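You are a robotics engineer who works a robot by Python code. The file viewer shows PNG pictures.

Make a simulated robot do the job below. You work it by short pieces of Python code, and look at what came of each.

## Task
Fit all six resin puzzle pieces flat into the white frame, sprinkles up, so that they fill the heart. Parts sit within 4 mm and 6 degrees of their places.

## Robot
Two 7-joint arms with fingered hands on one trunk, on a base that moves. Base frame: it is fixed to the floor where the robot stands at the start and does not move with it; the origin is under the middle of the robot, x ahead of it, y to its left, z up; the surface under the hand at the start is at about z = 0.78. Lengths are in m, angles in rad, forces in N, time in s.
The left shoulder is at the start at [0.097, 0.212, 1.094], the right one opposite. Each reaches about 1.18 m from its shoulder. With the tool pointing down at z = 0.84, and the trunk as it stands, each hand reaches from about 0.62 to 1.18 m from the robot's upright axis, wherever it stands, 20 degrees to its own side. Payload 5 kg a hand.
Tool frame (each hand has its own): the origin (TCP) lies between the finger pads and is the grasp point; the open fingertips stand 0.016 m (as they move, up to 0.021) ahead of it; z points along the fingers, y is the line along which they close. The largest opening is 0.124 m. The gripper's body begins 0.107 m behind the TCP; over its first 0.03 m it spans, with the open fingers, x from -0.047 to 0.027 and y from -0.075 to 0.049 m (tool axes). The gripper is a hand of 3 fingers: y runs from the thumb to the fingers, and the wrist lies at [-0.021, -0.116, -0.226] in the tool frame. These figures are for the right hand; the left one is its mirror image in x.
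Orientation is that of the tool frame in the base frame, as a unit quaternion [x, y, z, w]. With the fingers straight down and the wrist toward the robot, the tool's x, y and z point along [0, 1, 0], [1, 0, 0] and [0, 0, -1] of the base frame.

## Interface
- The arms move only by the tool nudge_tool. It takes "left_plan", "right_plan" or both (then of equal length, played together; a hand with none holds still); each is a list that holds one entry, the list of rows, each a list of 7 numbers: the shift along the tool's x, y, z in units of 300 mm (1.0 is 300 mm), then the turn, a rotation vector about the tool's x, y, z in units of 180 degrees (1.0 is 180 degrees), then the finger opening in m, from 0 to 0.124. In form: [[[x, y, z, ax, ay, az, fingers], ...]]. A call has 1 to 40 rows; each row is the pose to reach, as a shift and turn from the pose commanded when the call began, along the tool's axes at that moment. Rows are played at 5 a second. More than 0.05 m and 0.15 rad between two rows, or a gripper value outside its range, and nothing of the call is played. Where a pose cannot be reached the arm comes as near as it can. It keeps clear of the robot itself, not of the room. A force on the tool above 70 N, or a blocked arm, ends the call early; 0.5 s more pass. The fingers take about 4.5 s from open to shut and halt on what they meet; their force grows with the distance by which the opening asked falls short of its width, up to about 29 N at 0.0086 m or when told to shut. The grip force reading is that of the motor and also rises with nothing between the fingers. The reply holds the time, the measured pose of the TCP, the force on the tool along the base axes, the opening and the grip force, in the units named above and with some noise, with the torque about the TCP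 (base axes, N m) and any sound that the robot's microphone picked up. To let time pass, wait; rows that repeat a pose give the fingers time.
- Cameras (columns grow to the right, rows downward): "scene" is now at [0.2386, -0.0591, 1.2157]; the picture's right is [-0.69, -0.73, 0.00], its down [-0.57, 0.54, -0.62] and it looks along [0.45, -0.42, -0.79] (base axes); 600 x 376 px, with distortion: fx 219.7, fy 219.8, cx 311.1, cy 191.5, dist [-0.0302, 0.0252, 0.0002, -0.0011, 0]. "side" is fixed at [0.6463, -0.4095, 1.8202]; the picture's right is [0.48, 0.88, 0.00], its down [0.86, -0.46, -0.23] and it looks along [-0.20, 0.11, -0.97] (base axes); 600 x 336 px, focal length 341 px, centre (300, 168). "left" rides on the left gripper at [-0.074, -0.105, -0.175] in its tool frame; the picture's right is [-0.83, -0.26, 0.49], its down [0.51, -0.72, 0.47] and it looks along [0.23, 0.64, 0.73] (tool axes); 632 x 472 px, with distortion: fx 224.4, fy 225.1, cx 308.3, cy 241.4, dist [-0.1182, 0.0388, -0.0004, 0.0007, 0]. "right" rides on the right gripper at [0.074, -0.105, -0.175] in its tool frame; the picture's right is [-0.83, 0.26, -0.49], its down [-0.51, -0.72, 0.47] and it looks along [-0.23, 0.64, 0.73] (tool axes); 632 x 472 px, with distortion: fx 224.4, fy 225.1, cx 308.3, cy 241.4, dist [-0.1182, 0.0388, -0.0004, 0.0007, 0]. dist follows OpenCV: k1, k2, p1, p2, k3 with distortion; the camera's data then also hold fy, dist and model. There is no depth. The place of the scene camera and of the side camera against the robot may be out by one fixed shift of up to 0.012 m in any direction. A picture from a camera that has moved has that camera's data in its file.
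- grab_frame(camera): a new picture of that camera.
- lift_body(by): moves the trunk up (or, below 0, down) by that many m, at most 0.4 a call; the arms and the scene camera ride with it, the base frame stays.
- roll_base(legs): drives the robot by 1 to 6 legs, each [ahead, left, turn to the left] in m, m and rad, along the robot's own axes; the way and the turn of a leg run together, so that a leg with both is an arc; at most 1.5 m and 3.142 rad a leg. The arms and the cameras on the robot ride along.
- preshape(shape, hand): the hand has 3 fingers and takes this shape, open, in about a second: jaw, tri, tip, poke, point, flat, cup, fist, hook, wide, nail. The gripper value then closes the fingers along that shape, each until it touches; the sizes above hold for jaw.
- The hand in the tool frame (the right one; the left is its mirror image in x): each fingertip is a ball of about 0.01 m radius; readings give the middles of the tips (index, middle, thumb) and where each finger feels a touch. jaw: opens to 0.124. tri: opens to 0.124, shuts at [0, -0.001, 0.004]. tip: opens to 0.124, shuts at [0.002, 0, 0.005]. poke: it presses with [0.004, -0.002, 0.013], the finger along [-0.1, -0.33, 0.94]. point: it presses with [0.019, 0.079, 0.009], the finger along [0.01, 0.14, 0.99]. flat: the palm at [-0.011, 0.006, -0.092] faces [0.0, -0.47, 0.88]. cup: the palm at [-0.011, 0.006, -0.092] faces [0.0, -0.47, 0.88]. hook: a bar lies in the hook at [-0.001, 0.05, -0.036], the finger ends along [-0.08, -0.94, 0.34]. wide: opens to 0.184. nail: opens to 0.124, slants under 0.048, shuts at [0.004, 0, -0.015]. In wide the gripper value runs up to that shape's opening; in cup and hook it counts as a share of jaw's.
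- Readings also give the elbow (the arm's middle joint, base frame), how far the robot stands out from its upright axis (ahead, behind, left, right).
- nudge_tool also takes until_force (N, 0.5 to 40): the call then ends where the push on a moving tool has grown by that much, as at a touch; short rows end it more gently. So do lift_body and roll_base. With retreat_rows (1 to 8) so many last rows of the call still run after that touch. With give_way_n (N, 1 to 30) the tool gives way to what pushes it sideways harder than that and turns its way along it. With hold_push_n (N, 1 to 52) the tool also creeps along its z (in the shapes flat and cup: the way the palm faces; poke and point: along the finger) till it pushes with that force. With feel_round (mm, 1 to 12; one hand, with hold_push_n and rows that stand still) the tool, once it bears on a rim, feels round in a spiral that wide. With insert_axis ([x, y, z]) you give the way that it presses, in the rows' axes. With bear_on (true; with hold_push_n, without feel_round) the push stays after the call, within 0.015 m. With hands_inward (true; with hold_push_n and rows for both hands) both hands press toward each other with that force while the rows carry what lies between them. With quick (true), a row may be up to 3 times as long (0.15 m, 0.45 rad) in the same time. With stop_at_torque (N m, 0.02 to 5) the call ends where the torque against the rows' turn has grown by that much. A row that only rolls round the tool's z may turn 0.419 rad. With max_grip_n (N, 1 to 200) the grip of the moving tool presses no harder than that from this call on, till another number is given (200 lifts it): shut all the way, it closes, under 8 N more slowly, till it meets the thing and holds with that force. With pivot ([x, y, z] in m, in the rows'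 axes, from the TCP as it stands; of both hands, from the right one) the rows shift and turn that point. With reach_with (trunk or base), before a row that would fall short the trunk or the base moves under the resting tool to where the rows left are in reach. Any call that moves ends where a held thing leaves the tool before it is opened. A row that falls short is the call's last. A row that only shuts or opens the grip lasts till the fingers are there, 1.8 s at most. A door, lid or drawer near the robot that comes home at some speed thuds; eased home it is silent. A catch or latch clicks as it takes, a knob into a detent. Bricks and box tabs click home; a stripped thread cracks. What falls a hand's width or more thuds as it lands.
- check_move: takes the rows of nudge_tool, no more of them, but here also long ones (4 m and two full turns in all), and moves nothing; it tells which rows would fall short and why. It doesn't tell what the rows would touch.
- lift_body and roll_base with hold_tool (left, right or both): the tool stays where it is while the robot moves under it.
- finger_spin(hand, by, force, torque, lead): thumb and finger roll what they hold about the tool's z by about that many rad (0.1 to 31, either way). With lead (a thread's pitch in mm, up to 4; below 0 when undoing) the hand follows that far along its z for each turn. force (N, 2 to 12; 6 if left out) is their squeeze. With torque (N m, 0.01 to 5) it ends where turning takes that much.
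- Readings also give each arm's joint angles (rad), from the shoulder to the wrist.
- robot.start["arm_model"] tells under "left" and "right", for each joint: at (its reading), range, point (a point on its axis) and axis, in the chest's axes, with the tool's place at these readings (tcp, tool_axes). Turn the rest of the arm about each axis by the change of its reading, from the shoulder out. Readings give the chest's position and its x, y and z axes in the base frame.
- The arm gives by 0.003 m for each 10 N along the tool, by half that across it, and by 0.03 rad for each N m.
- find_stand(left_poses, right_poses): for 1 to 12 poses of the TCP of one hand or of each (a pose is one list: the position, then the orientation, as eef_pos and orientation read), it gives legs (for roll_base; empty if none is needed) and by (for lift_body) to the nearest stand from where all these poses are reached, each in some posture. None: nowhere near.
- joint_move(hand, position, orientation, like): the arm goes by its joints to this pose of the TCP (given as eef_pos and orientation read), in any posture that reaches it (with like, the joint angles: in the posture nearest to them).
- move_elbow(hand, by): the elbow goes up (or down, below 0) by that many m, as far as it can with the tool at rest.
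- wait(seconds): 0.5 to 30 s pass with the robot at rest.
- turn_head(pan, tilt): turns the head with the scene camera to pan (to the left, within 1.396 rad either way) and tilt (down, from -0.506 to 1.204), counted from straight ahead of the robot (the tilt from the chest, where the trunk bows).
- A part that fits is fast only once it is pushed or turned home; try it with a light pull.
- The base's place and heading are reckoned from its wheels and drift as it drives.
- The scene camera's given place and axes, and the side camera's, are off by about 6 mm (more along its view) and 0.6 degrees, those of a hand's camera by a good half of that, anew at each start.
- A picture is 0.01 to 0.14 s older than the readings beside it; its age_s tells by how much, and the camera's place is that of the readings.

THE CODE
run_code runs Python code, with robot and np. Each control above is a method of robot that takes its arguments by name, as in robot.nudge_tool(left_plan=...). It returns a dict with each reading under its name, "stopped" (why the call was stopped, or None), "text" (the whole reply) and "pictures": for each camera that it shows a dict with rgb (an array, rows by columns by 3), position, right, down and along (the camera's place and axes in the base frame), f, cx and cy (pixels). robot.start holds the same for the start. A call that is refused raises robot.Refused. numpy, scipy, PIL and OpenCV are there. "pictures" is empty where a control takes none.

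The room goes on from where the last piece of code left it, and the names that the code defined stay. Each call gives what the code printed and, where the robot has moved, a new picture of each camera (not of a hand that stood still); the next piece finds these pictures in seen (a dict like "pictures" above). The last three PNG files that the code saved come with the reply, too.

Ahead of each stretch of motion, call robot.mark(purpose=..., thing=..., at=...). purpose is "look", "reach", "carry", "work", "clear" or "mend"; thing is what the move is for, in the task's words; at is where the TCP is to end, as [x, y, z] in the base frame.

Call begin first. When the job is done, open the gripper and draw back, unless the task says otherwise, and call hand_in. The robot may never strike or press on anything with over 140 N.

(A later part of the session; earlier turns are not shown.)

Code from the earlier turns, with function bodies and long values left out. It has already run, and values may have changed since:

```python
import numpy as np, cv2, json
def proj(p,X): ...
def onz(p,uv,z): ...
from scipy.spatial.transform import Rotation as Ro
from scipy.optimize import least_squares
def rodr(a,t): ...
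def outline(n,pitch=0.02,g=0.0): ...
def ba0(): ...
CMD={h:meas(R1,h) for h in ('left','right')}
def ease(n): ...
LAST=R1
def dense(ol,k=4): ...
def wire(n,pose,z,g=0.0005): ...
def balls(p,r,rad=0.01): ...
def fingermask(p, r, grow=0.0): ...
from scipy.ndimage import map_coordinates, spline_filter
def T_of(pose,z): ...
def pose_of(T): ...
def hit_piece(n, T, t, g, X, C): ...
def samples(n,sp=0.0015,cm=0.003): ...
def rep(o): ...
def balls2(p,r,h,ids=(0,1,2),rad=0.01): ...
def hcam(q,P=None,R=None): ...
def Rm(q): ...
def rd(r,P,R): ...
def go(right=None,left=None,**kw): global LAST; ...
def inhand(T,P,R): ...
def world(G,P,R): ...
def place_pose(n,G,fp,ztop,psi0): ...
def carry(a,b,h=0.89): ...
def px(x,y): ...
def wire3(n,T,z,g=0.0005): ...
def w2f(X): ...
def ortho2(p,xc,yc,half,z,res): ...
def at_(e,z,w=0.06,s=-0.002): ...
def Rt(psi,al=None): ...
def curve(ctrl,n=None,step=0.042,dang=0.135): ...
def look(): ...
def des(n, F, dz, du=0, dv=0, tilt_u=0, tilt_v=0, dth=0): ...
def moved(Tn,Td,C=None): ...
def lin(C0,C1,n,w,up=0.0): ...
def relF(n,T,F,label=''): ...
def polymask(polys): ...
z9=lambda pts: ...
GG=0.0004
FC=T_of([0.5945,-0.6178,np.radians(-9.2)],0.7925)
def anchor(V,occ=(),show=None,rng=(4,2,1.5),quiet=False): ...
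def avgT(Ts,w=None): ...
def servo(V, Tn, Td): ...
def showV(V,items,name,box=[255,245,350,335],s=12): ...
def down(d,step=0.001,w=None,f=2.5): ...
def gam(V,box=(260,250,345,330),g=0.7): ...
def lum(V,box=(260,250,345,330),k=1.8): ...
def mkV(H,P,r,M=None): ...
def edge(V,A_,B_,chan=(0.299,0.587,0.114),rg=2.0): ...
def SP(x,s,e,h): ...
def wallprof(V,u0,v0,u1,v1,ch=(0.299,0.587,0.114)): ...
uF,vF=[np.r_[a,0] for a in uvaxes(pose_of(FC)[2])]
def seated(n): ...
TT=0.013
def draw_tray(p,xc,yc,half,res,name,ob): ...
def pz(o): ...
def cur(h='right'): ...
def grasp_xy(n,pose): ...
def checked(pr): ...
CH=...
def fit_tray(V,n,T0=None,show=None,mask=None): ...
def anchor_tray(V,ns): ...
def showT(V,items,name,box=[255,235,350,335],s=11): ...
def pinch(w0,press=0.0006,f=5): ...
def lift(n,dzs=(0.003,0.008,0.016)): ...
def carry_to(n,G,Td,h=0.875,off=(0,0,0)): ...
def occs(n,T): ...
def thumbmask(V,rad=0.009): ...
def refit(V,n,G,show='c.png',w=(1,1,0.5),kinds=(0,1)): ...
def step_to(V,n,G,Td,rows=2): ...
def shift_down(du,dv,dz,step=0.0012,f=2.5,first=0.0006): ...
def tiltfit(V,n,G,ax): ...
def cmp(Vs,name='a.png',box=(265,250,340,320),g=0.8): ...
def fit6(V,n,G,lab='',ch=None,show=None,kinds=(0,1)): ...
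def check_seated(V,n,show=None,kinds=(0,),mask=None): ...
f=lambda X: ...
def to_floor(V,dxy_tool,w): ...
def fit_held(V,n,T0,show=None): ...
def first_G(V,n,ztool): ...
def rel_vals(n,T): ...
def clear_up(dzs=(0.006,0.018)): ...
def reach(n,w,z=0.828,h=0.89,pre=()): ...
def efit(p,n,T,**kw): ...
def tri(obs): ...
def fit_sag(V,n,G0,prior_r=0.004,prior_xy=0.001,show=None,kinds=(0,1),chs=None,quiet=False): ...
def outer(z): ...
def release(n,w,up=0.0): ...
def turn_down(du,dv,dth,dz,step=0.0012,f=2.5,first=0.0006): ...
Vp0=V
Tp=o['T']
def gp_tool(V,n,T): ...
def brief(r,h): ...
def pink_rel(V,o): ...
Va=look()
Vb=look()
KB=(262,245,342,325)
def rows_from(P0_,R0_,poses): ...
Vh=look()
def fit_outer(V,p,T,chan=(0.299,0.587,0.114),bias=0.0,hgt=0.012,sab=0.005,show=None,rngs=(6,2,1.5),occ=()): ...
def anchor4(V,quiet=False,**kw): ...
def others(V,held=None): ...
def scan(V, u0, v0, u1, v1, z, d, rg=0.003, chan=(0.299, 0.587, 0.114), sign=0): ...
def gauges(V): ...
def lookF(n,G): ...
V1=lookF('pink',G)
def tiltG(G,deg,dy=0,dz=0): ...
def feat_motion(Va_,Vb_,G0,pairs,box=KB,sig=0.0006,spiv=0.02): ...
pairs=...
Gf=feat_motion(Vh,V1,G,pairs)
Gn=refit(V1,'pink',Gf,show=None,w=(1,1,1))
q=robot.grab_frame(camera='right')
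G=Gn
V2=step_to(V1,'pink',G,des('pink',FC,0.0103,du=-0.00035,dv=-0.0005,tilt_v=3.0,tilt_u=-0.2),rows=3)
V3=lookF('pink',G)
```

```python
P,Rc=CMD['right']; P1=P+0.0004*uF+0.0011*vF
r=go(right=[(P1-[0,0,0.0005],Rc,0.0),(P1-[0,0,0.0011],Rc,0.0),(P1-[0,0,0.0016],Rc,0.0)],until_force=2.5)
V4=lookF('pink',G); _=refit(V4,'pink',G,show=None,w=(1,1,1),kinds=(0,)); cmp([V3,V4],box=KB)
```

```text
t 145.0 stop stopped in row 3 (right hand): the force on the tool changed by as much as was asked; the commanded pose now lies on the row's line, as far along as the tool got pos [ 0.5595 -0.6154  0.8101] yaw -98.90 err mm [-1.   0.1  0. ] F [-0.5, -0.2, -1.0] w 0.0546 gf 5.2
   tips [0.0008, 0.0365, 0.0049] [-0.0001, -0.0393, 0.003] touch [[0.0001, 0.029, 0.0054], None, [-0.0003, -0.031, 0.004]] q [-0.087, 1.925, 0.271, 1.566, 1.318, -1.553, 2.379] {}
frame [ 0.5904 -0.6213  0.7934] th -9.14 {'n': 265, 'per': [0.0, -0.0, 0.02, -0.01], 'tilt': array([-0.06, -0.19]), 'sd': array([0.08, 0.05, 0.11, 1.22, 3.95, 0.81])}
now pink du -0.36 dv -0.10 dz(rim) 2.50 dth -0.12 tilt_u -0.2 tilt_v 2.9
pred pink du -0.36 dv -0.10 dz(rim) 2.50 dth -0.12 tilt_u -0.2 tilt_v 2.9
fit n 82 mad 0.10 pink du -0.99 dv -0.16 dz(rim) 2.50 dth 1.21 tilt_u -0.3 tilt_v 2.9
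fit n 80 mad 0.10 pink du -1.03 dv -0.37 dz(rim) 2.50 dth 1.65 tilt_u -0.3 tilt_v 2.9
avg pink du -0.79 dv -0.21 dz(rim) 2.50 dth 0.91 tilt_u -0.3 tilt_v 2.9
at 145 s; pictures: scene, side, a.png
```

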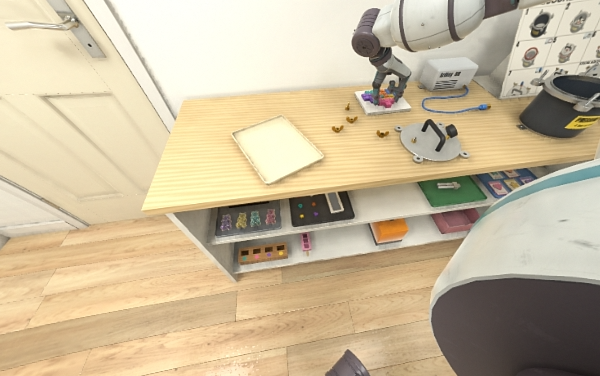

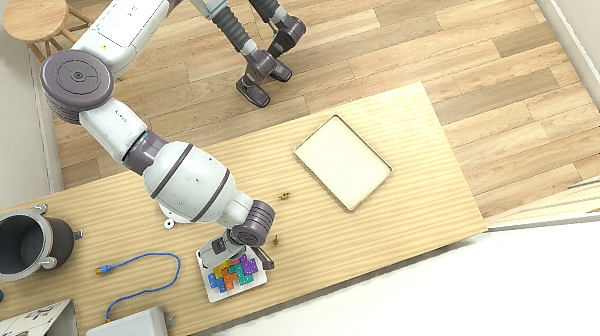

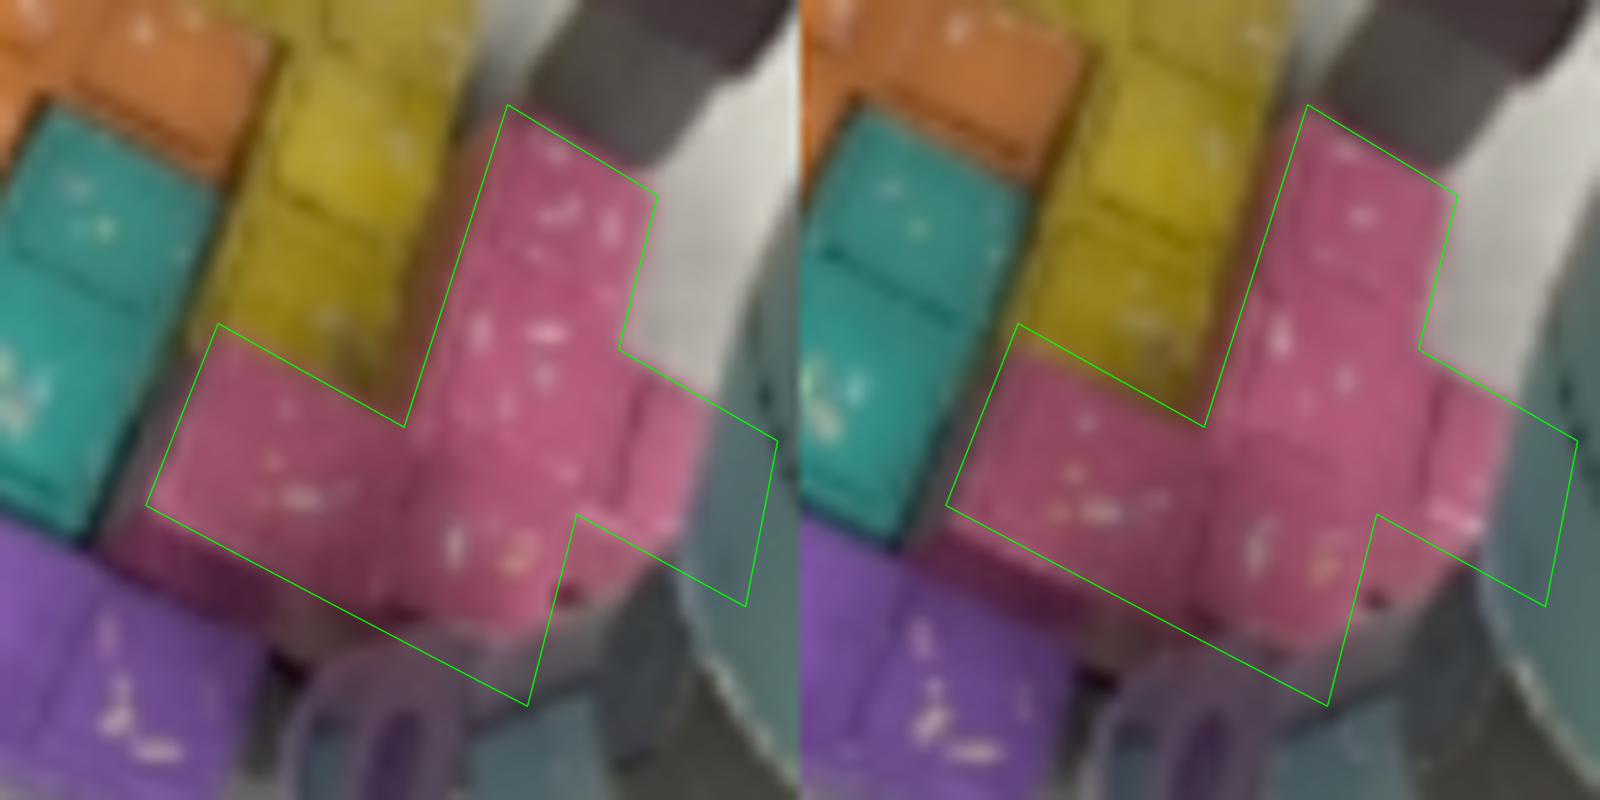

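```python
pairs=[((481,333),(480,338)),((546,377),(546,381)),((455,543),(455,552)),((517,559),(523,568)),((301,498),(300,512)),((287,410),(286,422)),((274,461),(274,473)),((564,213),(562,216)),((535,253),(529,254))]
Gf=feat_motion(V3,V4,G,pairs); relF('pink',world(Gf,V4['P'],V4['R']),FC,'feat')
Gn=refit(V4,'pink',Gf,show='c.png',w=(1,1,1),kinds=(0,))
_=others(V4,('pink',world(Gn,V4['P'],V4['R'])))
G_=G; G=Gn; cmp([Vh,V4],box=(262,245,342,345))
print(LAST['text'])
```

```text
shift [-0.02 -0.65 -0.28] rot [-0.42 -0.6  -1.24] sd [0.14 0.2  0.3 ] [0.29 0.46 0.13] contacts [[0.6, -0.65, -0.49], [-0.69, -0.65, -0.06]] cost 19.0
feat pink du -0.94 dv -0.32 dz(rim) 2.73 dth 1.09 tilt_u 0.2 tilt_v 2.3
pred pink du -0.94 dv -0.32 dz(rim) 2.73 dth 1.09 tilt_u 0.2 tilt_v 2.3
fit n 82 mad 0.09 pink du -0.91 dv -0.25 dz(rim) 2.73 dth 1.45 tilt_u 0.2 tilt_v 2.3
fit n 80 mad 0.10 pink du -0.96 dv -0.43 dz(rim) 2.73 dth 1.67 tilt_u 0.2 tilt_v 2.3
avg pink du -0.94 dv -0.33 dz(rim) 2.73 dth 1.40 tilt_u 0.2 tilt_v 2.3
   n 106 mad 0.20 blue du -0.48 dv 0.26 dz(rim) -6.00 dth 0.59 tilt_u -0.0 tilt_v -0.0
   n 37 mad 0.09 yellow du -0.37 dv 0.20 dz(rim) -6.00 dth -0.24 tilt_u -0.0 tilt_v -0.0
   n 88 mad 0.30 orange du -0.61 dv 0.18 dz(rim) -6.00 dth -1.26 tilt_u -0.0 tilt_v -0.0
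   n 68 mad 0.08 purple du -1.05 dv -0.17 dz(rim) -6.00 dth -0.07 tilt_u -0.0 tilt_v -0.0
   n 96 mad 0.18 teal du -0.56 dv -0.78 dz(rim) -6.00 dth -0.62 tilt_u -0.0 tilt_v -0.0
clock: 145.0
left_eef_pos: [0.0981, 0.3545, 1.0189]
left_orientation: [0.551, 0.834, 0.0, 0.001]
left_wrist_force: [-0.2, 0.2, -0.7]
left_wrist_torque: [0.01, 0.0, 0.0]
left_width: 0.1238
left_gripper_force: 0.0
left_shape: jaw
left_fingertips: [[-0.0087, 0.0712, 0.0032], [0.0164, 0.0715, 0.005], [0.0004, -0.0716, 0.0017]]
left_joint angles: [2.314, 1.398, -1.285, 2.426, 1.342, -1.487, 1.023]
left_elbow: [-0.37, 0.5648, 1.1265]
right_eef_pos: [0.5595, -0.6154, 0.8101]
right_orientation: [0.996, -0.077, 0.024, 0.021]
right_wrist_force: [-0.5, -0.2, -1.0]
right_wrist_torque: [0.01, 0.01, -0.02]
right_width: 0.0546
right_gripper_force: 5.2
right_shape: tip
right_fingertips: [[0.0008, 0.0365, 0.0049], [-0.0133, -0.0034, -0.069], [-0.0001, -0.0393, 0.003]]
right_touch: [[0.0001, 0.029, 0.0054], -, [-0.0003, -0.031, 0.004]]
right_joint angles: [-0.087, 1.925, 0.271, 1.566, 1.318, -1.553, 2.379]
right_elbow: [0.1789, -0.6533, 1.2119]
right joints allow a turn about the tool's z of: [1.047, -1.745]
trunk travel left (down, up): [-0.289, 0.274]
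robot x, y, heading: [-0.3014, -0.1419, 0.397]
stands out: [0.743, 0.295, 0.759, 0.836]
chest position: [-0.2248, -0.1082, 1.1124]
chest axes: [[0.7493, 0.3191, -0.5803], [-0.3918, 0.92, 0.0], [0.5339, 0.2274, 0.8144]]
head pan, tilt: [-0.756, 0.904]
stopped in row 3 (right hand): the force on the tool changed by as much as was asked; the commanded pose now lies on the row's line, as far along as the tool got
at 145 s; pictures: c.png, a.png
```

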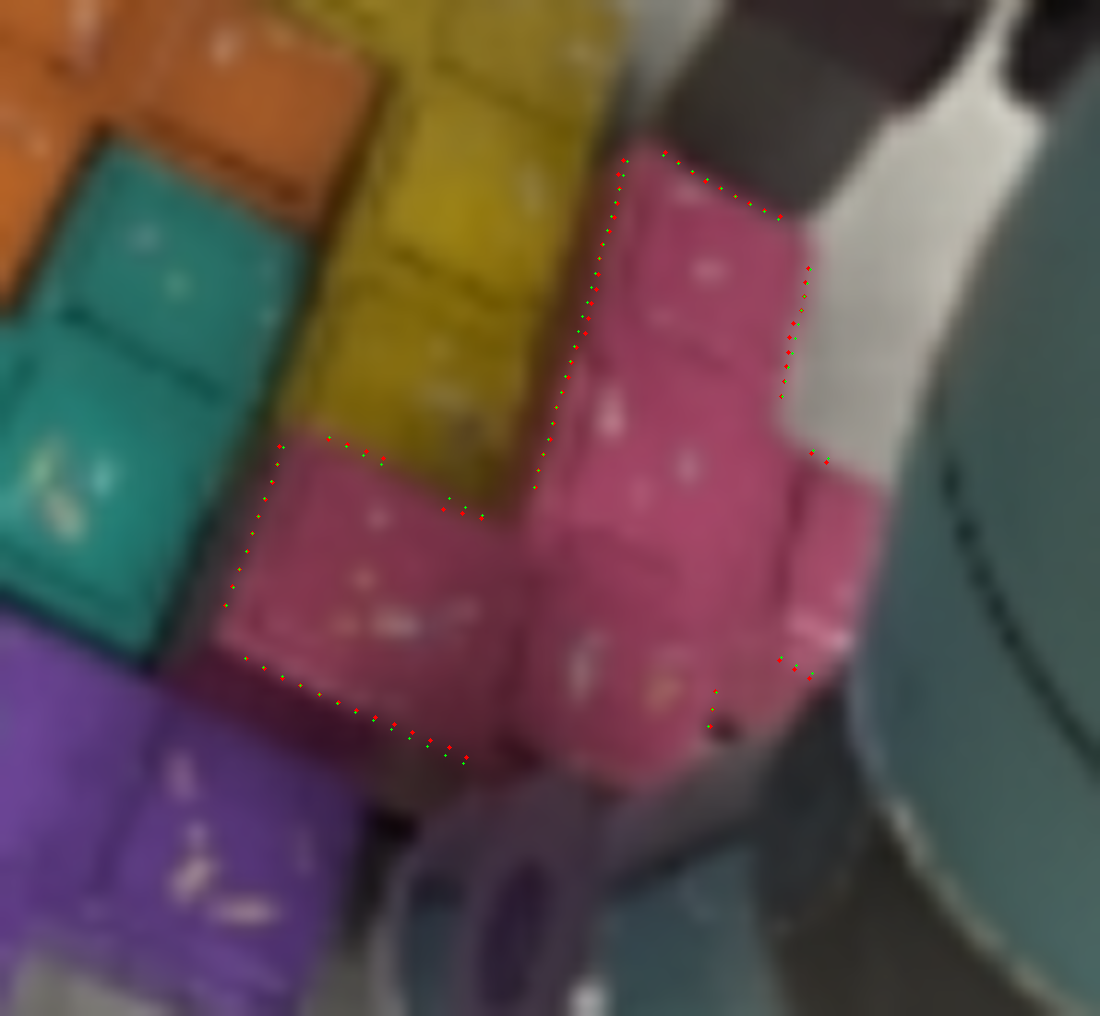

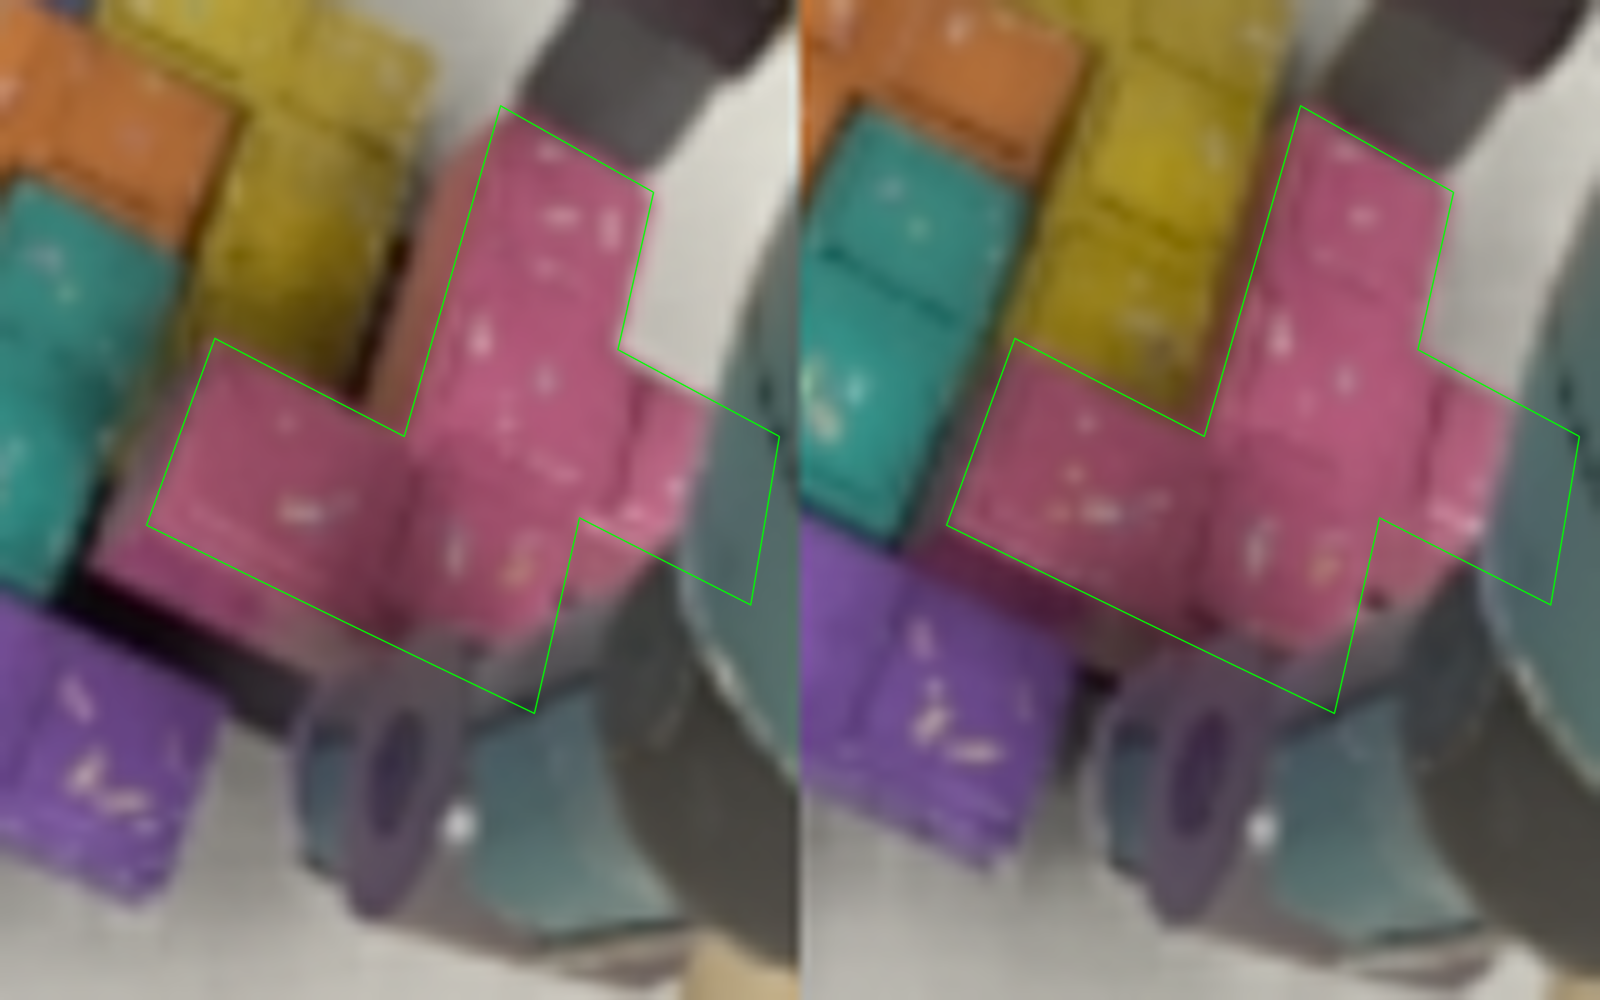

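```python
P,Rc=CMD['right']; P1=P+0.0004*uF+0.00015*vF; R1=rodr(np.array([0,0,1.]),np.radians(-1.0))@Rc
r=go(right=[(P1-[0,0,0.0003],R1,0.0),(P1-[0,0,0.0006],R1,0.0),(P1-[0,0,0.0009],R1,0.0)])
V5=lookF('pink',G); _=refit(V5,'pink',G,show=None,w=(1,1,1),kinds=(0,)); cmp([V4,V5],box=(262,245,342,345))
```

```text
t 145.8 stop None pos [ 0.5606 -0.6165  0.8108] yaw -99.81 err mm [-0.  -0.6  1.6] F [0.1, 0.4, 1.9] w 0.0548 gf 4.9
   tips [0.0008, 0.0365, 0.0049] [-0.0009, -0.0394, 0.0023] touch [[0.0003, 0.0291, 0.0063], None, [0.0006, -0.0352, 0.0068]] q [-0.098, 1.93, 0.276, 1.557, 1.33, -1.557, 2.388] {}
frame [ 0.5901 -0.6213  0.7927] th -9.12 {'n': 268, 'per': [-0.0, 0.0, 0.05, 0.01], 'tilt': array([-0.14, -0.15]), 'sd': array([0.07, 0.05, 0.11, 1.3 , 3.56, 0.78])}
now pink du -0.52 dv 0.22 dz(rim) 2.49 dth 0.43 tilt_u 0.1 tilt_v 2.4
pred pink du -0.52 dv 0.22 dz(rim) 2.49 dth 0.43 tilt_u 0.1 tilt_v 2.4
fit n 85 mad 0.11 pink du -0.59 dv 0.14 dz(rim) 2.49 dth 0.66 tilt_u 0.1 tilt_v 2.4
fit n 77 mad 0.12 pink du -0.60 dv -0.09 dz(rim) 2.49 dth 0.97 tilt_u 0.1 tilt_v 2.4
avg pink du -0.57 dv 0.09 dz(rim) 2.49 dth 0.69 tilt_u 0.1 tilt_v 2.4
at 146 s; pictures: scene, side, a.png
```

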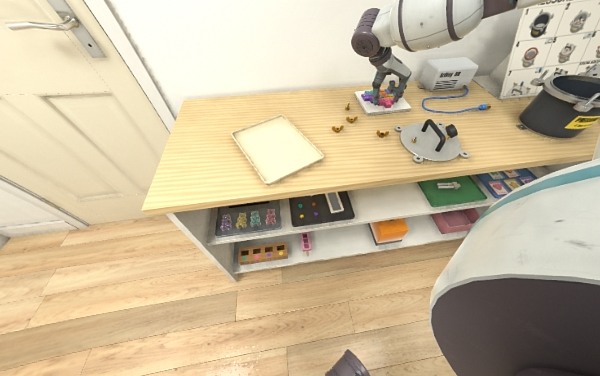

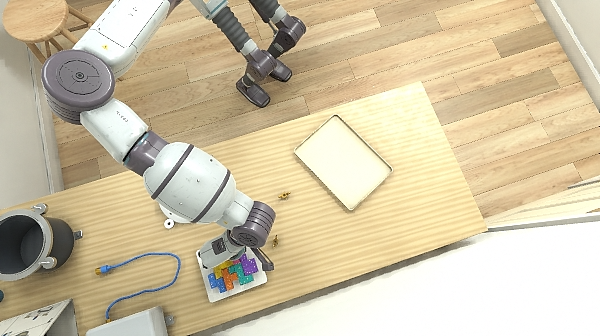

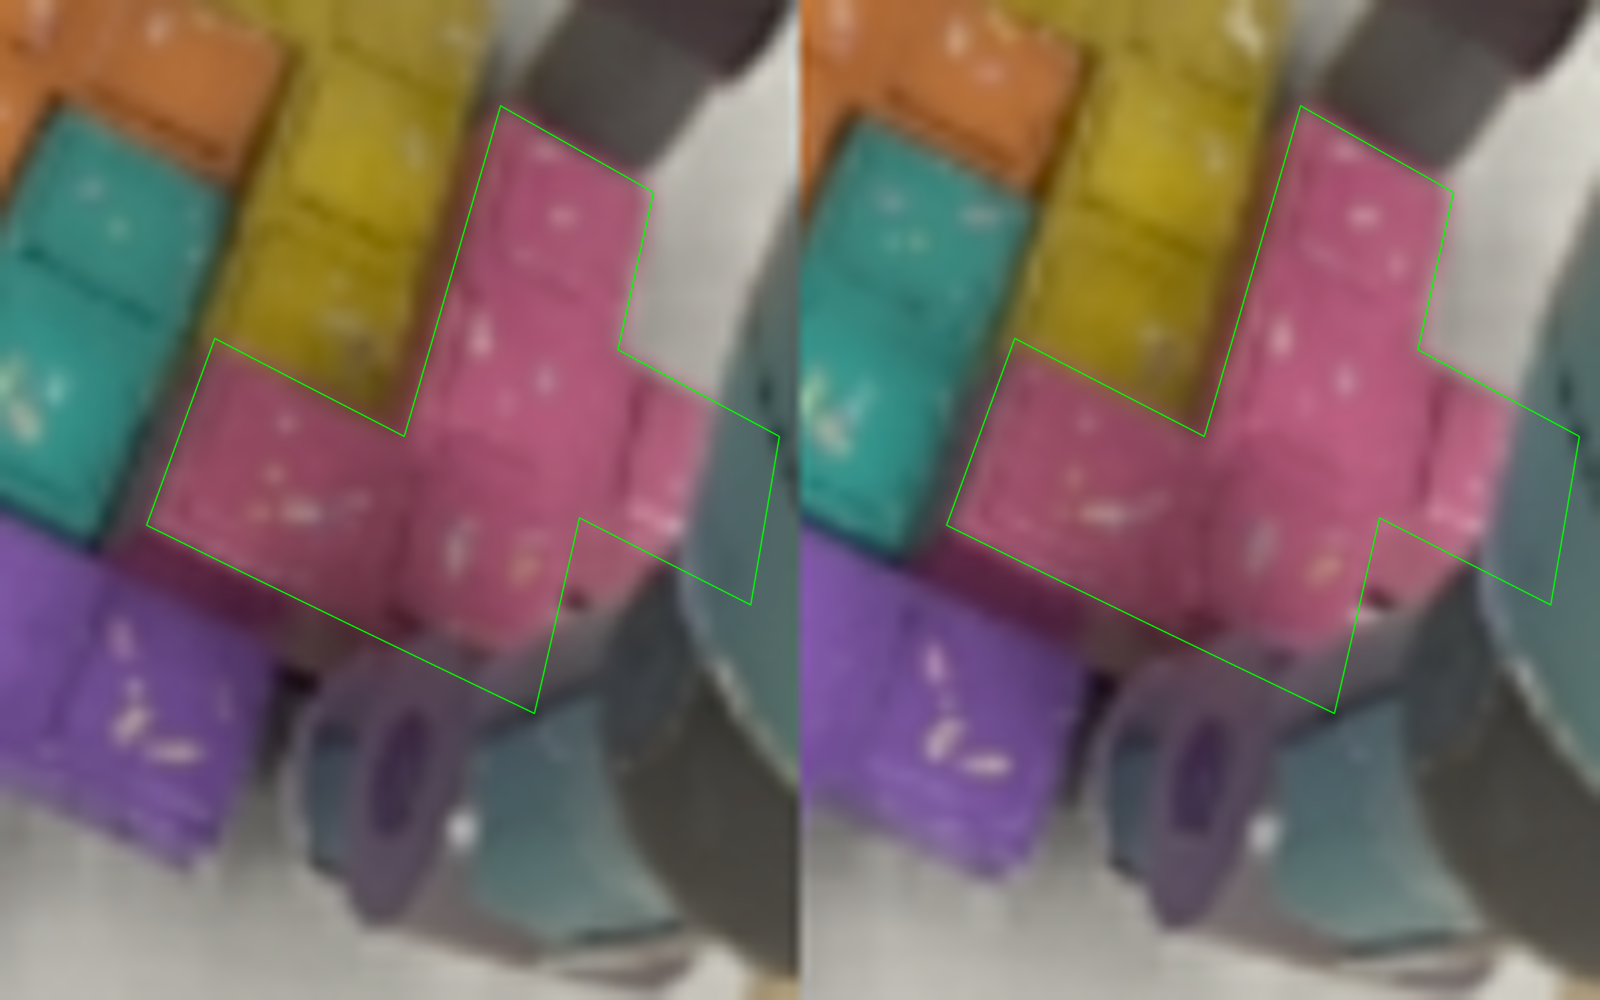

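```python
def scanP(p,T,u0,v0,u1,v1,z,d,rg=0.002,chan=(0.299,0.587,0.114),sign=0):
    Y=p['rgbf']@np.array(chan); s=np.arange(-rg-0.0005,rg+0.0005+1e-9,0.00005); t=np.linspace(0,1,25)
    Q=np.array([u0,v0])*1e-3+t[:,None,None]*np.array([u1-u0,v1-v0])*1e-3+s[None,:,None]*np.array(d)
    X=T[0]+np.concatenate([Q,np.full(Q.shape[:2]+(1,),z*1e-3)],-1)@T[1].T; uv=proj(p,X.reshape(-1,3)).reshape(len(t),len(s),2)
    pr=map_coordinates(Y,[uv[...,1],uv[...,0]],order=3).mean(0); g=pr[20:]-pr[:-20]; j=np.argmax(abs(g) if not sign else g*sign); return '%5.2f(%3.0f)'%(s[10:-10][j]*1e3,g[j])
print('neighbours: yel+u, yel-v(5,2), yel+v(5,3) | pur-u, pur+v, pur-v(0,3), pur+u(1,2) | teal+v, teal-u, teal+u(2,5) | blue+u, blue+v')
for nm,VV in (('Vh',Vh),('V1',V1),('V2',V2),('V3',V3),('V4',V4),('V5',V5)):
    p=VV['p']; Yc=(0.5,0.5,-1); Gc=(0,1,0); Rc_=(1,0,0)
    print(nm,scanP(p,FC,49.6,-16,49.6,16,7,(1,0),chan=Yc,sign=-1),scanP(p,FC,38,-19.6,47,-19.6,7,(0,1),chan=Yc,sign=1),scanP(p,FC,33,19.6,47,19.6,7,(0,1),chan=Yc,sign=-1),'|',
      scanP(p,FC,-69.6,4,-69.6,36,0,(1,0),chan=Gc,sign=-1),scanP(p,FC,-66,39.6,-54,39.6,7,(0,1),chan=Gc,sign=1),scanP(p,FC,-66,0.4,-55,0.4,7,(0,1),chan=Gc,sign=-1),scanP(p,FC,-30.4,4,-30.4,36,7,(1,0),chan=Rc_,sign=-1),'|',
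      scanP(p,FC,-46,59.6,-14,59.6,7,(0,1),chan=Rc_,sign=1),scanP(p,FC,-49.6,44,-49.6,56,0,(1,0),chan=Rc_,sign=-1),scanP(p,FC,-10.4,44,-10.4,56,7,(1,0),chan=Rc_,sign=1),'|',
      scanP(p,FC,69.6,4,69.6,36,7,(1,0),chan=Rc_,sign=1),scanP(p,FC,33,59.6,47,59.6,7,(0,1),chan=Rc_,sign=1))
print(outline('pink')*1e3)
G0=first_G(Vb,'pink',0.0014)
for nm,VV in (('Vp0',Vp0),('Va',Va),('Vb',Vb)):
    T0=Tp if nm=='Vp0' else world(G0,VV['P'],VV['R'])
    for ch in (CH['pink'],None):
      for fr in ('xyrz','xyrzg','xyrzgt'):
        o=efit(VV['p'],'pink',T0,t=TT,g=GG,free=fr,mask=thumbmask(VV),chan=ch,rng=(2,1.5,1.2,1.2),gmin=4,prior={'x':0.02,'y':0.02})
        print(nm,fr,'dz %.2f sd %.2f g %.2f t %.2f mad %.2f n %d'%(o['d'][2]*1e3,o['sd']['z']*1e3,o['g']*1e3,o['t']*1e3,o['mad'],o['n']))
```

```text
neighbours: yel+u, yel-v(5,2), yel+v(5,3) | pur-u, pur+v, pur-v(0,3), pur+u(1,2) | teal+v, teal-u, teal+u(2,5) | blue+u, blue+v
Vh -0.40(-23)  0.05( 16)  0.35(-38) | -1.35(-28)  0.75( 46) -0.15(-29) -1.35(-37) |  0.00( 44) -1.15(-52) -0.30( 33) | -0.15( 25)  0.20( 40)
V1 -0.55(-22)  0.55( 16)  0.25(-38) | -1.35(-29)  0.60( 45) -0.15(-24) -1.40(-33) | -0.40( 40) -1.20(-51) -0.20( 33) | -0.20( 25)  0.35( 40)
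V2 -0.45(-23)  0.15( 17)  0.45(-40) | -1.25(-33)  0.55( 37) -0.15(-28) -1.25(-37) | -0.35( 42) -1.05(-52) -0.05( 31) | -0.15( 24)  0.40( 36)
V3 -0.35(-22)  0.00( 17)  0.40(-37) | -1.25(-35)  0.60( 40) -0.05(-31) -1.25(-39) | -0.40( 37) -1.05(-61) -0.45( 26) |  0.00( 22)  0.30( 40)
V4 -0.40(-21)  0.15( 17)  0.25(-37) | -1.30(-33)  0.70( 44) -0.10(-27) -1.25(-39) | -0.45( 40) -1.05(-59) -0.15( 31) | -0.05( 22)  0.35( 40)
V5 -0.35(-22)  0.00( 17)  0.10(-38) | -1.30(-33)  0.75( 51) -0.15(-26) -1.25(-39) | -0.30( 45) -1.05(-62) -0.15( 33) | -0.15( 23)  0.35( 39)
[[-34. -10.]
 [  6. -10.]
 [  6. -30.]
 [ 26. -30.]
 [ 26.  10.]
 [  6.  10.]
 [  6.  30.]
 [-14.  30.]
 [-14.  10.]
 [-34.  10.]]
pink in hand [-0.81 -3.83  1.32] yaw rel -89.21 n 107 mad 0.19
pink in hand [-0.79 -3.66  1.32] yaw rel -89.19 n 95 mad 0.13
Vp0 xyrz dz -0.85 sd 0.72 g 0.40 t 13.00 mad 0.10 n 135
Vp0 xyrzg dz 1.33 sd 1.16 g 0.62 t 13.00 mad 0.15 n 138
Vp0 xyrzgt dz 0.30 sd 1.21 g 0.47 t 11.51 mad 0.11 n 134
Vp0 xyrz dz -1.40 sd 0.67 g 0.40 t 13.00 mad 0.10 n 135
Vp0 xyrzg dz 0.04 sd 1.34 g 0.55 t 13.00 mad 0.10 n 132
Vp0 xyrzgt dz 0.03 sd 1.33 g 0.53 t 12.61 mad 0.10 n 132
Va xyrz dz -0.07 sd 0.75 g 0.40 t 13.00 mad 0.14 n 121
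Va xyrzg dz 2.00 sd 1.05 g 0.63 t 13.00 mad 0.10 n 121
Va xyrzgt dz 1.74 sd 0.94 g 0.49 t 11.70 mad 0.09 n 123
Va xyrz dz -0.64 sd 0.59 g 0.40 t 13.00 mad 0.10 n 97
Va xyrzg dz 0.59 sd 1.03 g 0.58 t 13.00 mad 0.10 n 97
Va xyrzgt dz 0.69 sd 1.03 g 0.55 t 12.67 mad 0.09 n 98
Vb xyrz dz -1.08 sd 0.83 g 0.40 t 13.00 mad 0.19 n 112
Vb xyrzg dz 2.02 sd 0.91 g 0.75 t 13.00 mad 0.10 n 111
Vb xyrzgt dz 2.01 sd 0.85 g 0.49 t 11.15 mad 0.09 n 112
Vb xyrz dz -1.19 sd 0.90 g 0.40 t 13.00 mad 0.12 n 95
Vb xyrzg dz 2.30 sd 1.04 g 0.82 t 13.00 mad 0.09 n 98
Vb xyrzgt dz 2.15 sd 1.05 g 0.74 t 12.50 mad 0.08 n 99
at 146 s; pictures: none, as the robot has not moved
```

```python
G=refit(V5,'pink',G,show=None,w=(1,1,1),kinds=(0,))
P,Rc=CMD['right']; P1=P-0.0001*uF+0.0006*vF+[0,0,0.0005]; R1=rodr(np.array([0,0,1.]),np.radians(-0.4))@Rc
r=go(right=[(P1,R1,0.0),(P1,R1,0.0)])
V6=lookF('pink',G); _=refit(V6,'pink',G,show=None,w=(1,1,1),kinds=(0,)); cmp([V5,V6],box=(262,245,342,345))
def nb(nm,VV):
    p=VV['p']; Yc=(0.5,0.5,-1); Gc=(0,1,0); Rc_=(1,0,0)
    print(nm,scanP(p,FC,49.6,-16,49.6,16,7,(1,0),chan=Yc,sign=-1),scanP(p,FC,38,-19.6,47,-19.6,7,(0,1),chan=Yc,sign=1),scanP(p,FC,33,19.6,47,19.6,7,(0,1),chan=Yc,sign=-1),'|',
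      scanP(p,FC,-69.6,4,-69.6,36,0,(1,0),chan=Gc,sign=-1),scanP(p,FC,-66,39.6,-54,39.6,7,(0,1),chan=Gc,sign=1),scanP(p,FC,-66,0.4,-55,0.4,7,(0,1),chan=Gc,sign=-1),scanP(p,FC,-30.4,4,-30.4,36,7,(1,0),chan=Rc_,sign=-1),'|',
      scanP(p,FC,-46,59.6,-14,59.6,7,(0,1),chan=Rc_,sign=1),scanP(p,FC,-49.6,44,-49.6,56,0,(1,0),chan=Rc_,sign=-1),scanP(p,FC,-10.4,44,-10.4,56,7,(1,0),chan=Rc_,sign=1),'|',
      scanP(p,FC,69.6,4,69.6,36,7,(1,0),chan=Rc_,sign=1),scanP(p,FC,33,59.6,47,59.6,7,(0,1),chan=Rc_,sign=1))
nb('V5',V5); nb('V6',V6)
```

```text
pred pink du -0.52 dv 0.22 dz(rim) 2.49 dth 0.43 tilt_u 0.1 tilt_v 2.4
fit n 85 mad 0.11 pink du -0.59 dv 0.14 dz(rim) 2.49 dth 0.66 tilt_u 0.1 tilt_v 2.4
fit n 77 mad 0.12 pink du -0.60 dv -0.09 dz(rim) 2.49 dth 0.97 tilt_u 0.1 tilt_v 2.4
avg pink du -0.57 dv 0.09 dz(rim) 2.49 dth 0.69 tilt_u 0.1 tilt_v 2.4
t 146.3 stop None pos [ 0.5604 -0.6165  0.8111] yaw -100.40 err mm [-0.8 -0.6  1.4] F [-0.3, 0.3, 0.7] w 0.0548 gf 4.8
   tips [0.0008, 0.0365, 0.0049] [0.0002, -0.0386, 0.0028] touch [[-0.0001, 0.0292, 0.0053], None, [0.0013, -0.0328, 0.006]] q [-0.103, 1.936, 0.278, 1.553, 1.335, -1.562, 2.395] {}
frame [ 0.5909 -0.6211  0.7929] th -9.14 {'n': 264, 'per': [0.0, -0.0, 0.02, -0.01], 'tilt': array([-0.12, -0.19]), 'sd': array([0.08, 0.05, 0.11, 1.32, 3.93, 0.81])}
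now pink du -0.31 dv -0.08 dz(rim) 2.77 dth 0.24 tilt_u 0.5 tilt_v 2.2
pred pink du -0.31 dv -0.08 dz(rim) 2.77 dth 0.24 tilt_u 0.5 tilt_v 2.2
fit n 83 mad 0.10 pink du -0.27 dv 0.04 dz(rim) 2.77 dth 0.02 tilt_u 0.5 tilt_v 2.2
fit n 81 mad 0.11 pink du -0.22 dv -0.20 dz(rim) 2.77 dth 0.45 tilt_u 0.5 tilt_v 2.2
avg pink du -0.26 dv -0.08 dz(rim) 2.77 dth 0.24 tilt_u 0.5 tilt_v 2.2
V5 -0.35(-22)  0.00( 17)  0.10(-38) | -1.30(-33)  0.75( 51) -0.15(-26) -1.25(-39) | -0.30( 45) -1.05(-62) -0.15( 33) | -0.15( 23)  0.35( 39)
V6 -0.35(-22) -0.05( 17)  0.25(-41) | -1.35(-33)  0.70( 50) -0.15(-27) -1.25(-38) | -0.35( 42) -1.10(-58) -0.45( 25) | -0.15( 23)  0.35( 40)
at 146 s; pictures: scene, side, a.png
```

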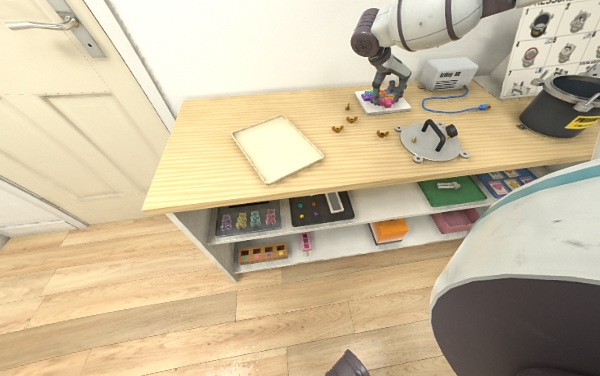

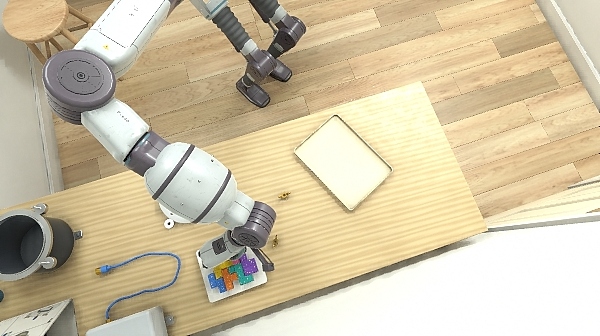

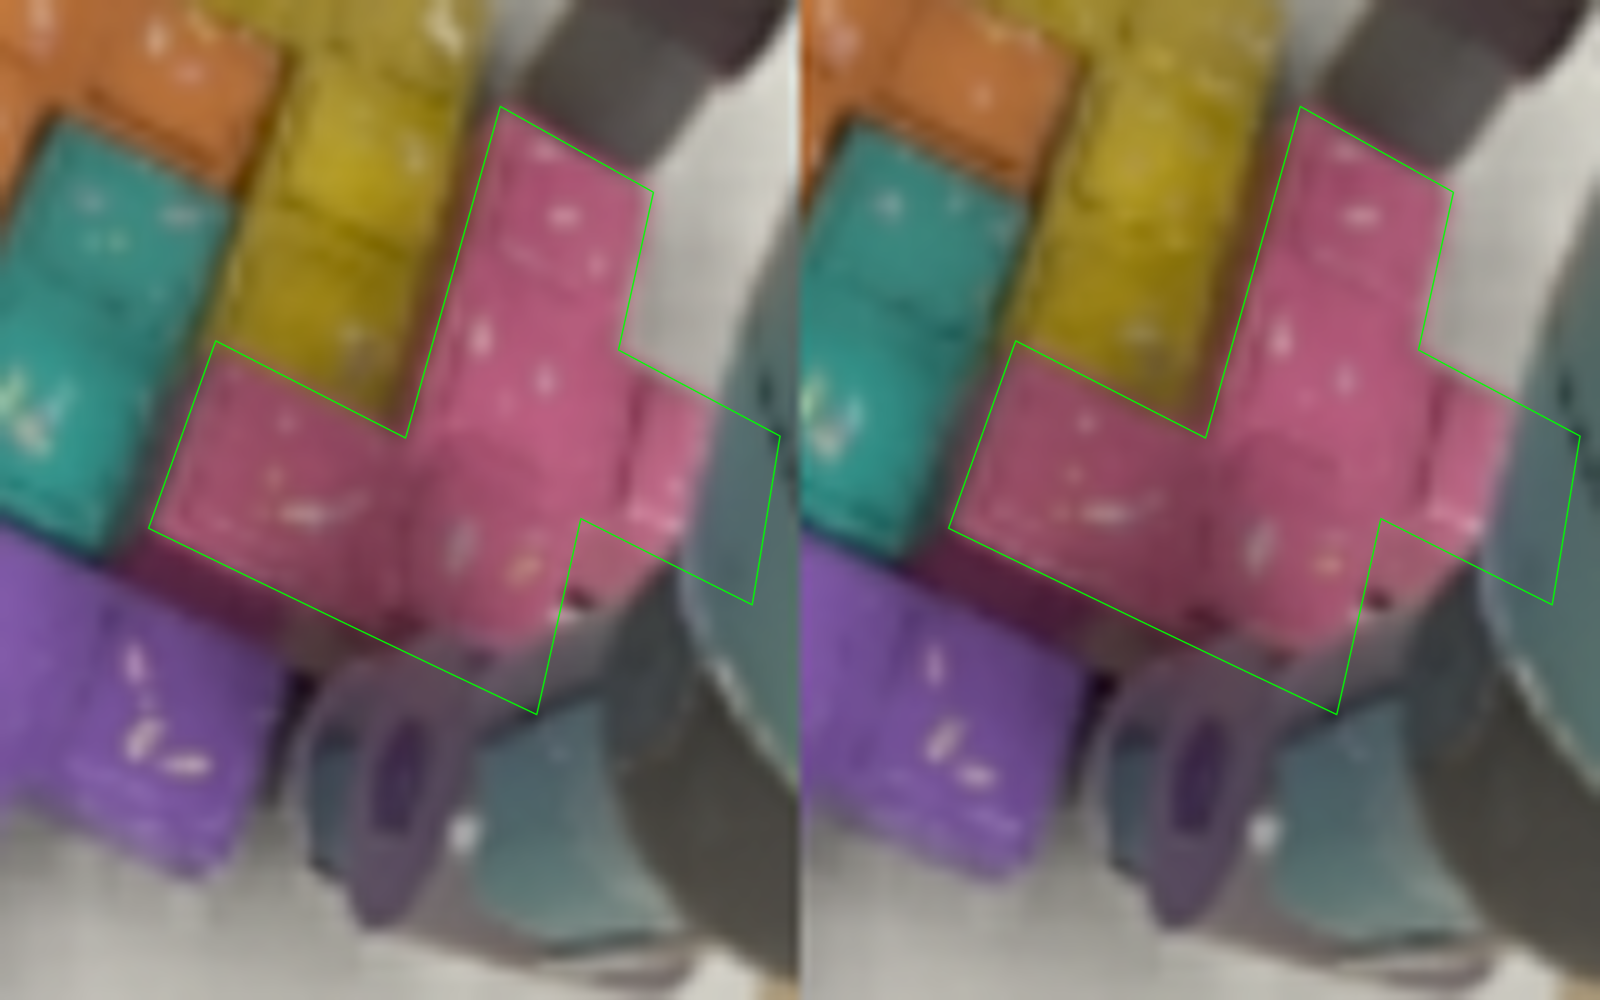

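```python
P,Rc=CMD['right']; P1=P-0.00035*uF+0.0002*vF+[0,0,0.0006]
r=go(right=[(P1,Rc,0.0),(P1,Rc,0.0)])
V7=lookF('pink',G); _=refit(V7,'pink',G,show=None,w=(1,1,1),kinds=(0,)); cmp([V6,V7],box=(262,245,342,345)); nb('V6',V6); nb('V7',V7)
```

```text
t 146.8 stop None pos [ 0.561  -0.6161  0.809 ] yaw -100.40 err mm [-0.5 -0.5 -1.3] F [-1.1, 0.2, 0.1] w 0.0548 gf 5.1
   tips [0.0008, 0.0365, 0.0049] [0.0002, -0.0386, 0.0028] touch [[0.0003, 0.0288, 0.0051], None, [0.0014, -0.0327, 0.0046]] q [-0.105, 1.937, 0.278, 1.55, 1.335, -1.56, 2.393] {}
frame [ 0.5904 -0.6204  0.7935] th -9.05 {'n': 268, 'per': [0.01, -0.0, 0.04, -0.0], 'tilt': array([-0.07, -0.19]), 'sd': array([0.07, 0.05, 0.11, 1.28, 3.87, 0.78])}
now pink du -0.07 dv 0.80 dz(rim) 2.80 dth 0.25 tilt_u 0.5 tilt_v 2.2
pred pink du -0.07 dv 0.80 dz(rim) 2.80 dth 0.25 tilt_u 0.5 tilt_v 2.2
fit n 77 mad 0.10 pink du -0.04 dv 0.98 dz(rim) 2.80 dth -0.04 tilt_u 0.6 tilt_v 2.2
fit n 79 mad 0.12 pink du 0.00 dv 0.77 dz(rim) 2.80 dth 0.31 tilt_u 0.5 tilt_v 2.2
avg pink du -0.04 dv 0.85 dz(rim) 2.80 dth 0.17 tilt_u 0.5 tilt_v 2.2
V6 -0.35(-22) -0.05( 17)  0.25(-41) | -1.35(-33)  0.70( 50) -0.15(-27) -1.25(-38) | -0.35( 42) -1.10(-58) -0.45( 25) | -0.15( 23)  0.35( 40)
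V7  0.00(-22)  0.00( 17)  0.25(-38) | -1.30(-32)  0.70( 47) -0.10(-31) -1.25(-37) | -0.35( 41) -1.10(-57) -0.15( 31) |  0.05( 23)  0.35( 39)
at 147 s; pictures: scene, side, a.png
```

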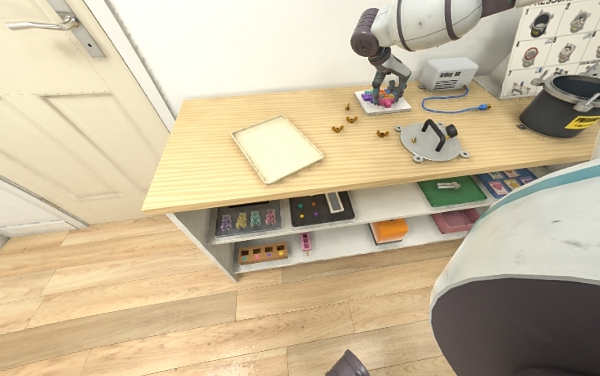

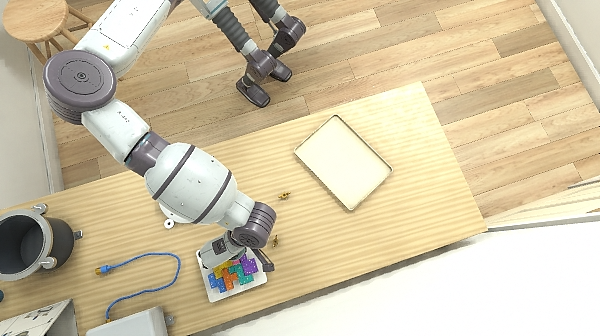

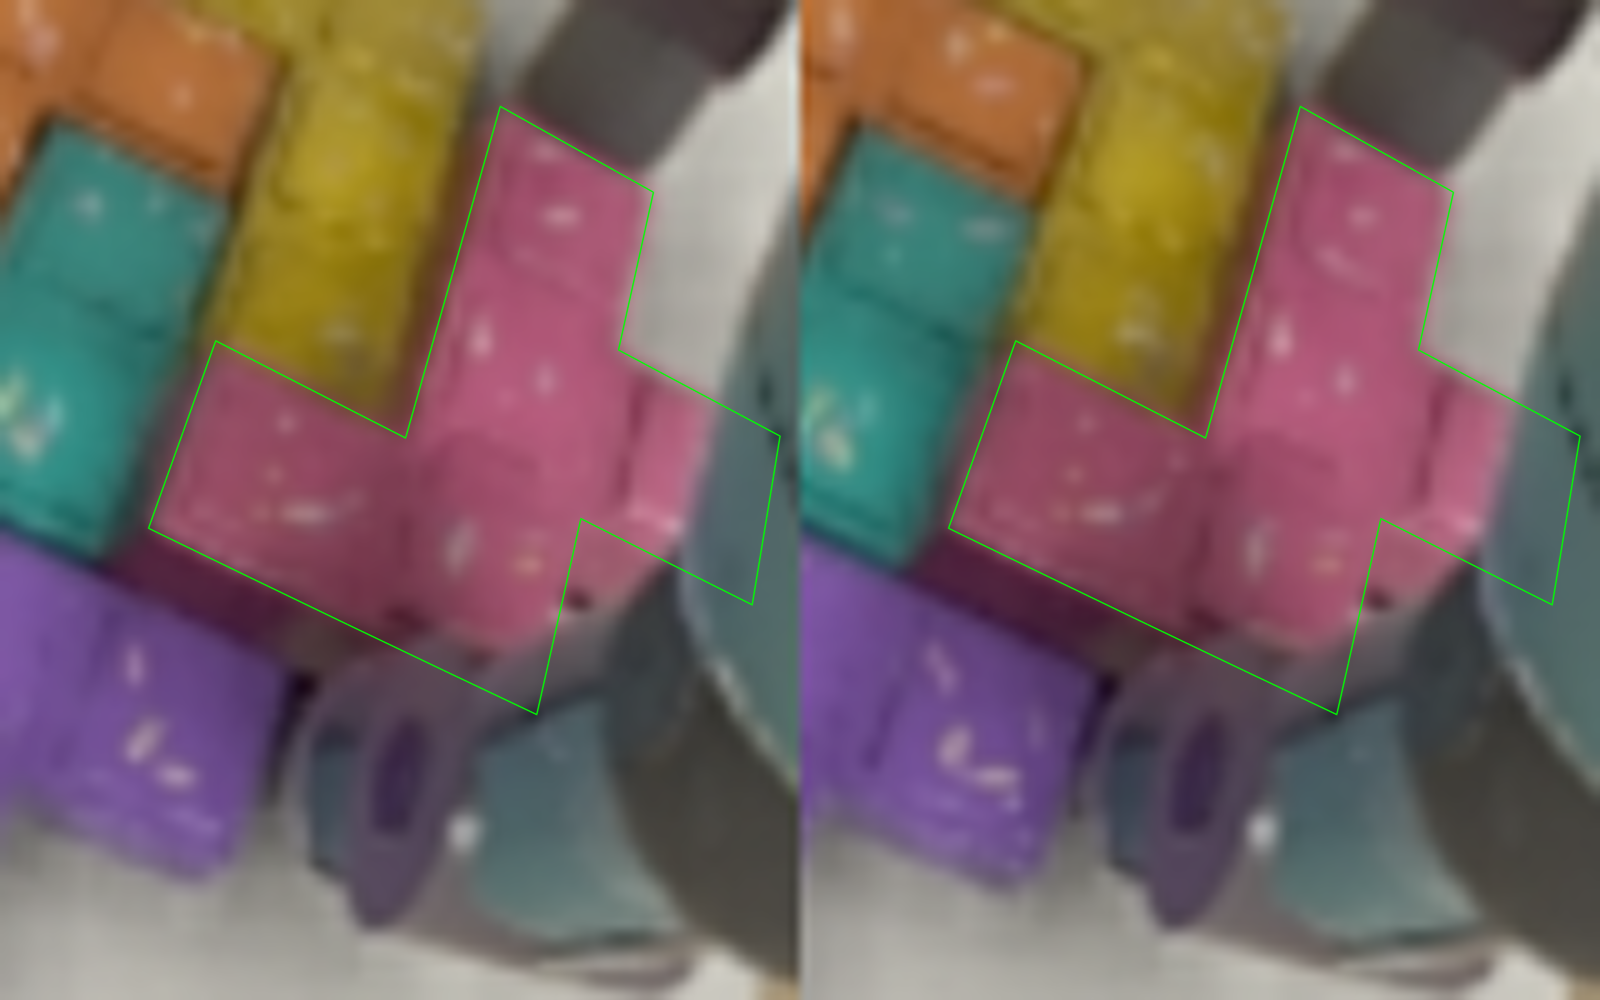

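```python
P,Rc=CMD['right']; P1=P-0.00085*uF+[0,0,0.0002]
r=go(right=[(P1,Rc,0.0),(P1,Rc,0.0)])
V8=lookF('pink',G); _=refit(V8,'pink',G,show=None,w=(1,1,1),kinds=(0,)); cmp([V7,V8],box=(262,245,342,345)); nb('V7',V7); nb('V8',V8)
```

```text
t 147.3 stop None pos [ 0.5607 -0.6157  0.8093] yaw -100.29 err mm [-0.9 -0.9 -1.2] F [-0.7, 0.3, 0.1] w 0.0544 gf 5.3
   tips [0.0008, 0.0365, 0.0049] [0.0009, -0.0394, 0.0046] touch [[0.0008, 0.0285, 0.0047], None, [0.001, -0.0316, 0.005]] q [-0.106, 1.939, 0.279, 1.552, 1.337, -1.56, 2.395] {}
frame [ 0.5904 -0.6206  0.7934] th -9.10 {'n': 268, 'per': [-0.0, -0.0, 0.01, 0.01], 'tilt': array([-0.19, -0.17]), 'sd': array([0.07, 0.05, 0.11, 1.34, 3.89, 0.78])}
now pink du -1.11 dv 0.78 dz(rim) 3.03 dth 0.24 tilt_u 0.6 tilt_v 2.2
pred pink du -1.11 dv 0.78 dz(rim) 3.03 dth 0.24 tilt_u 0.6 tilt_v 2.2
fit n 84 mad 0.13 pink du -1.19 dv 1.61 dz(rim) 3.03 dth -1.08 tilt_u 0.6 tilt_v 2.2
fit n 82 mad 0.16 pink du -1.19 dv 1.34 dz(rim) 3.03 dth -0.40 tilt_u 0.6 tilt_v 2.2
avg pink du -1.17 dv 1.25 dz(rim) 3.03 dth -0.41 tilt_u 0.6 tilt_v 2.2
V7  0.00(-22)  0.00( 17)  0.25(-38) | -1.30(-32)  0.70( 47) -0.10(-31) -1.25(-37) | -0.35( 41) -1.10(-57) -0.15( 31) |  0.05( 23)  0.35( 39)
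V8  0.10(-22)  0.00( 18)  0.50(-39) | -1.30(-34)  0.75( 49) -0.10(-33) -1.30(-38) |  0.15( 40) -1.05(-61) -0.25( 32) | -0.10( 24)  0.30( 40)
at 147 s; pictures: scene, side, a.png
```

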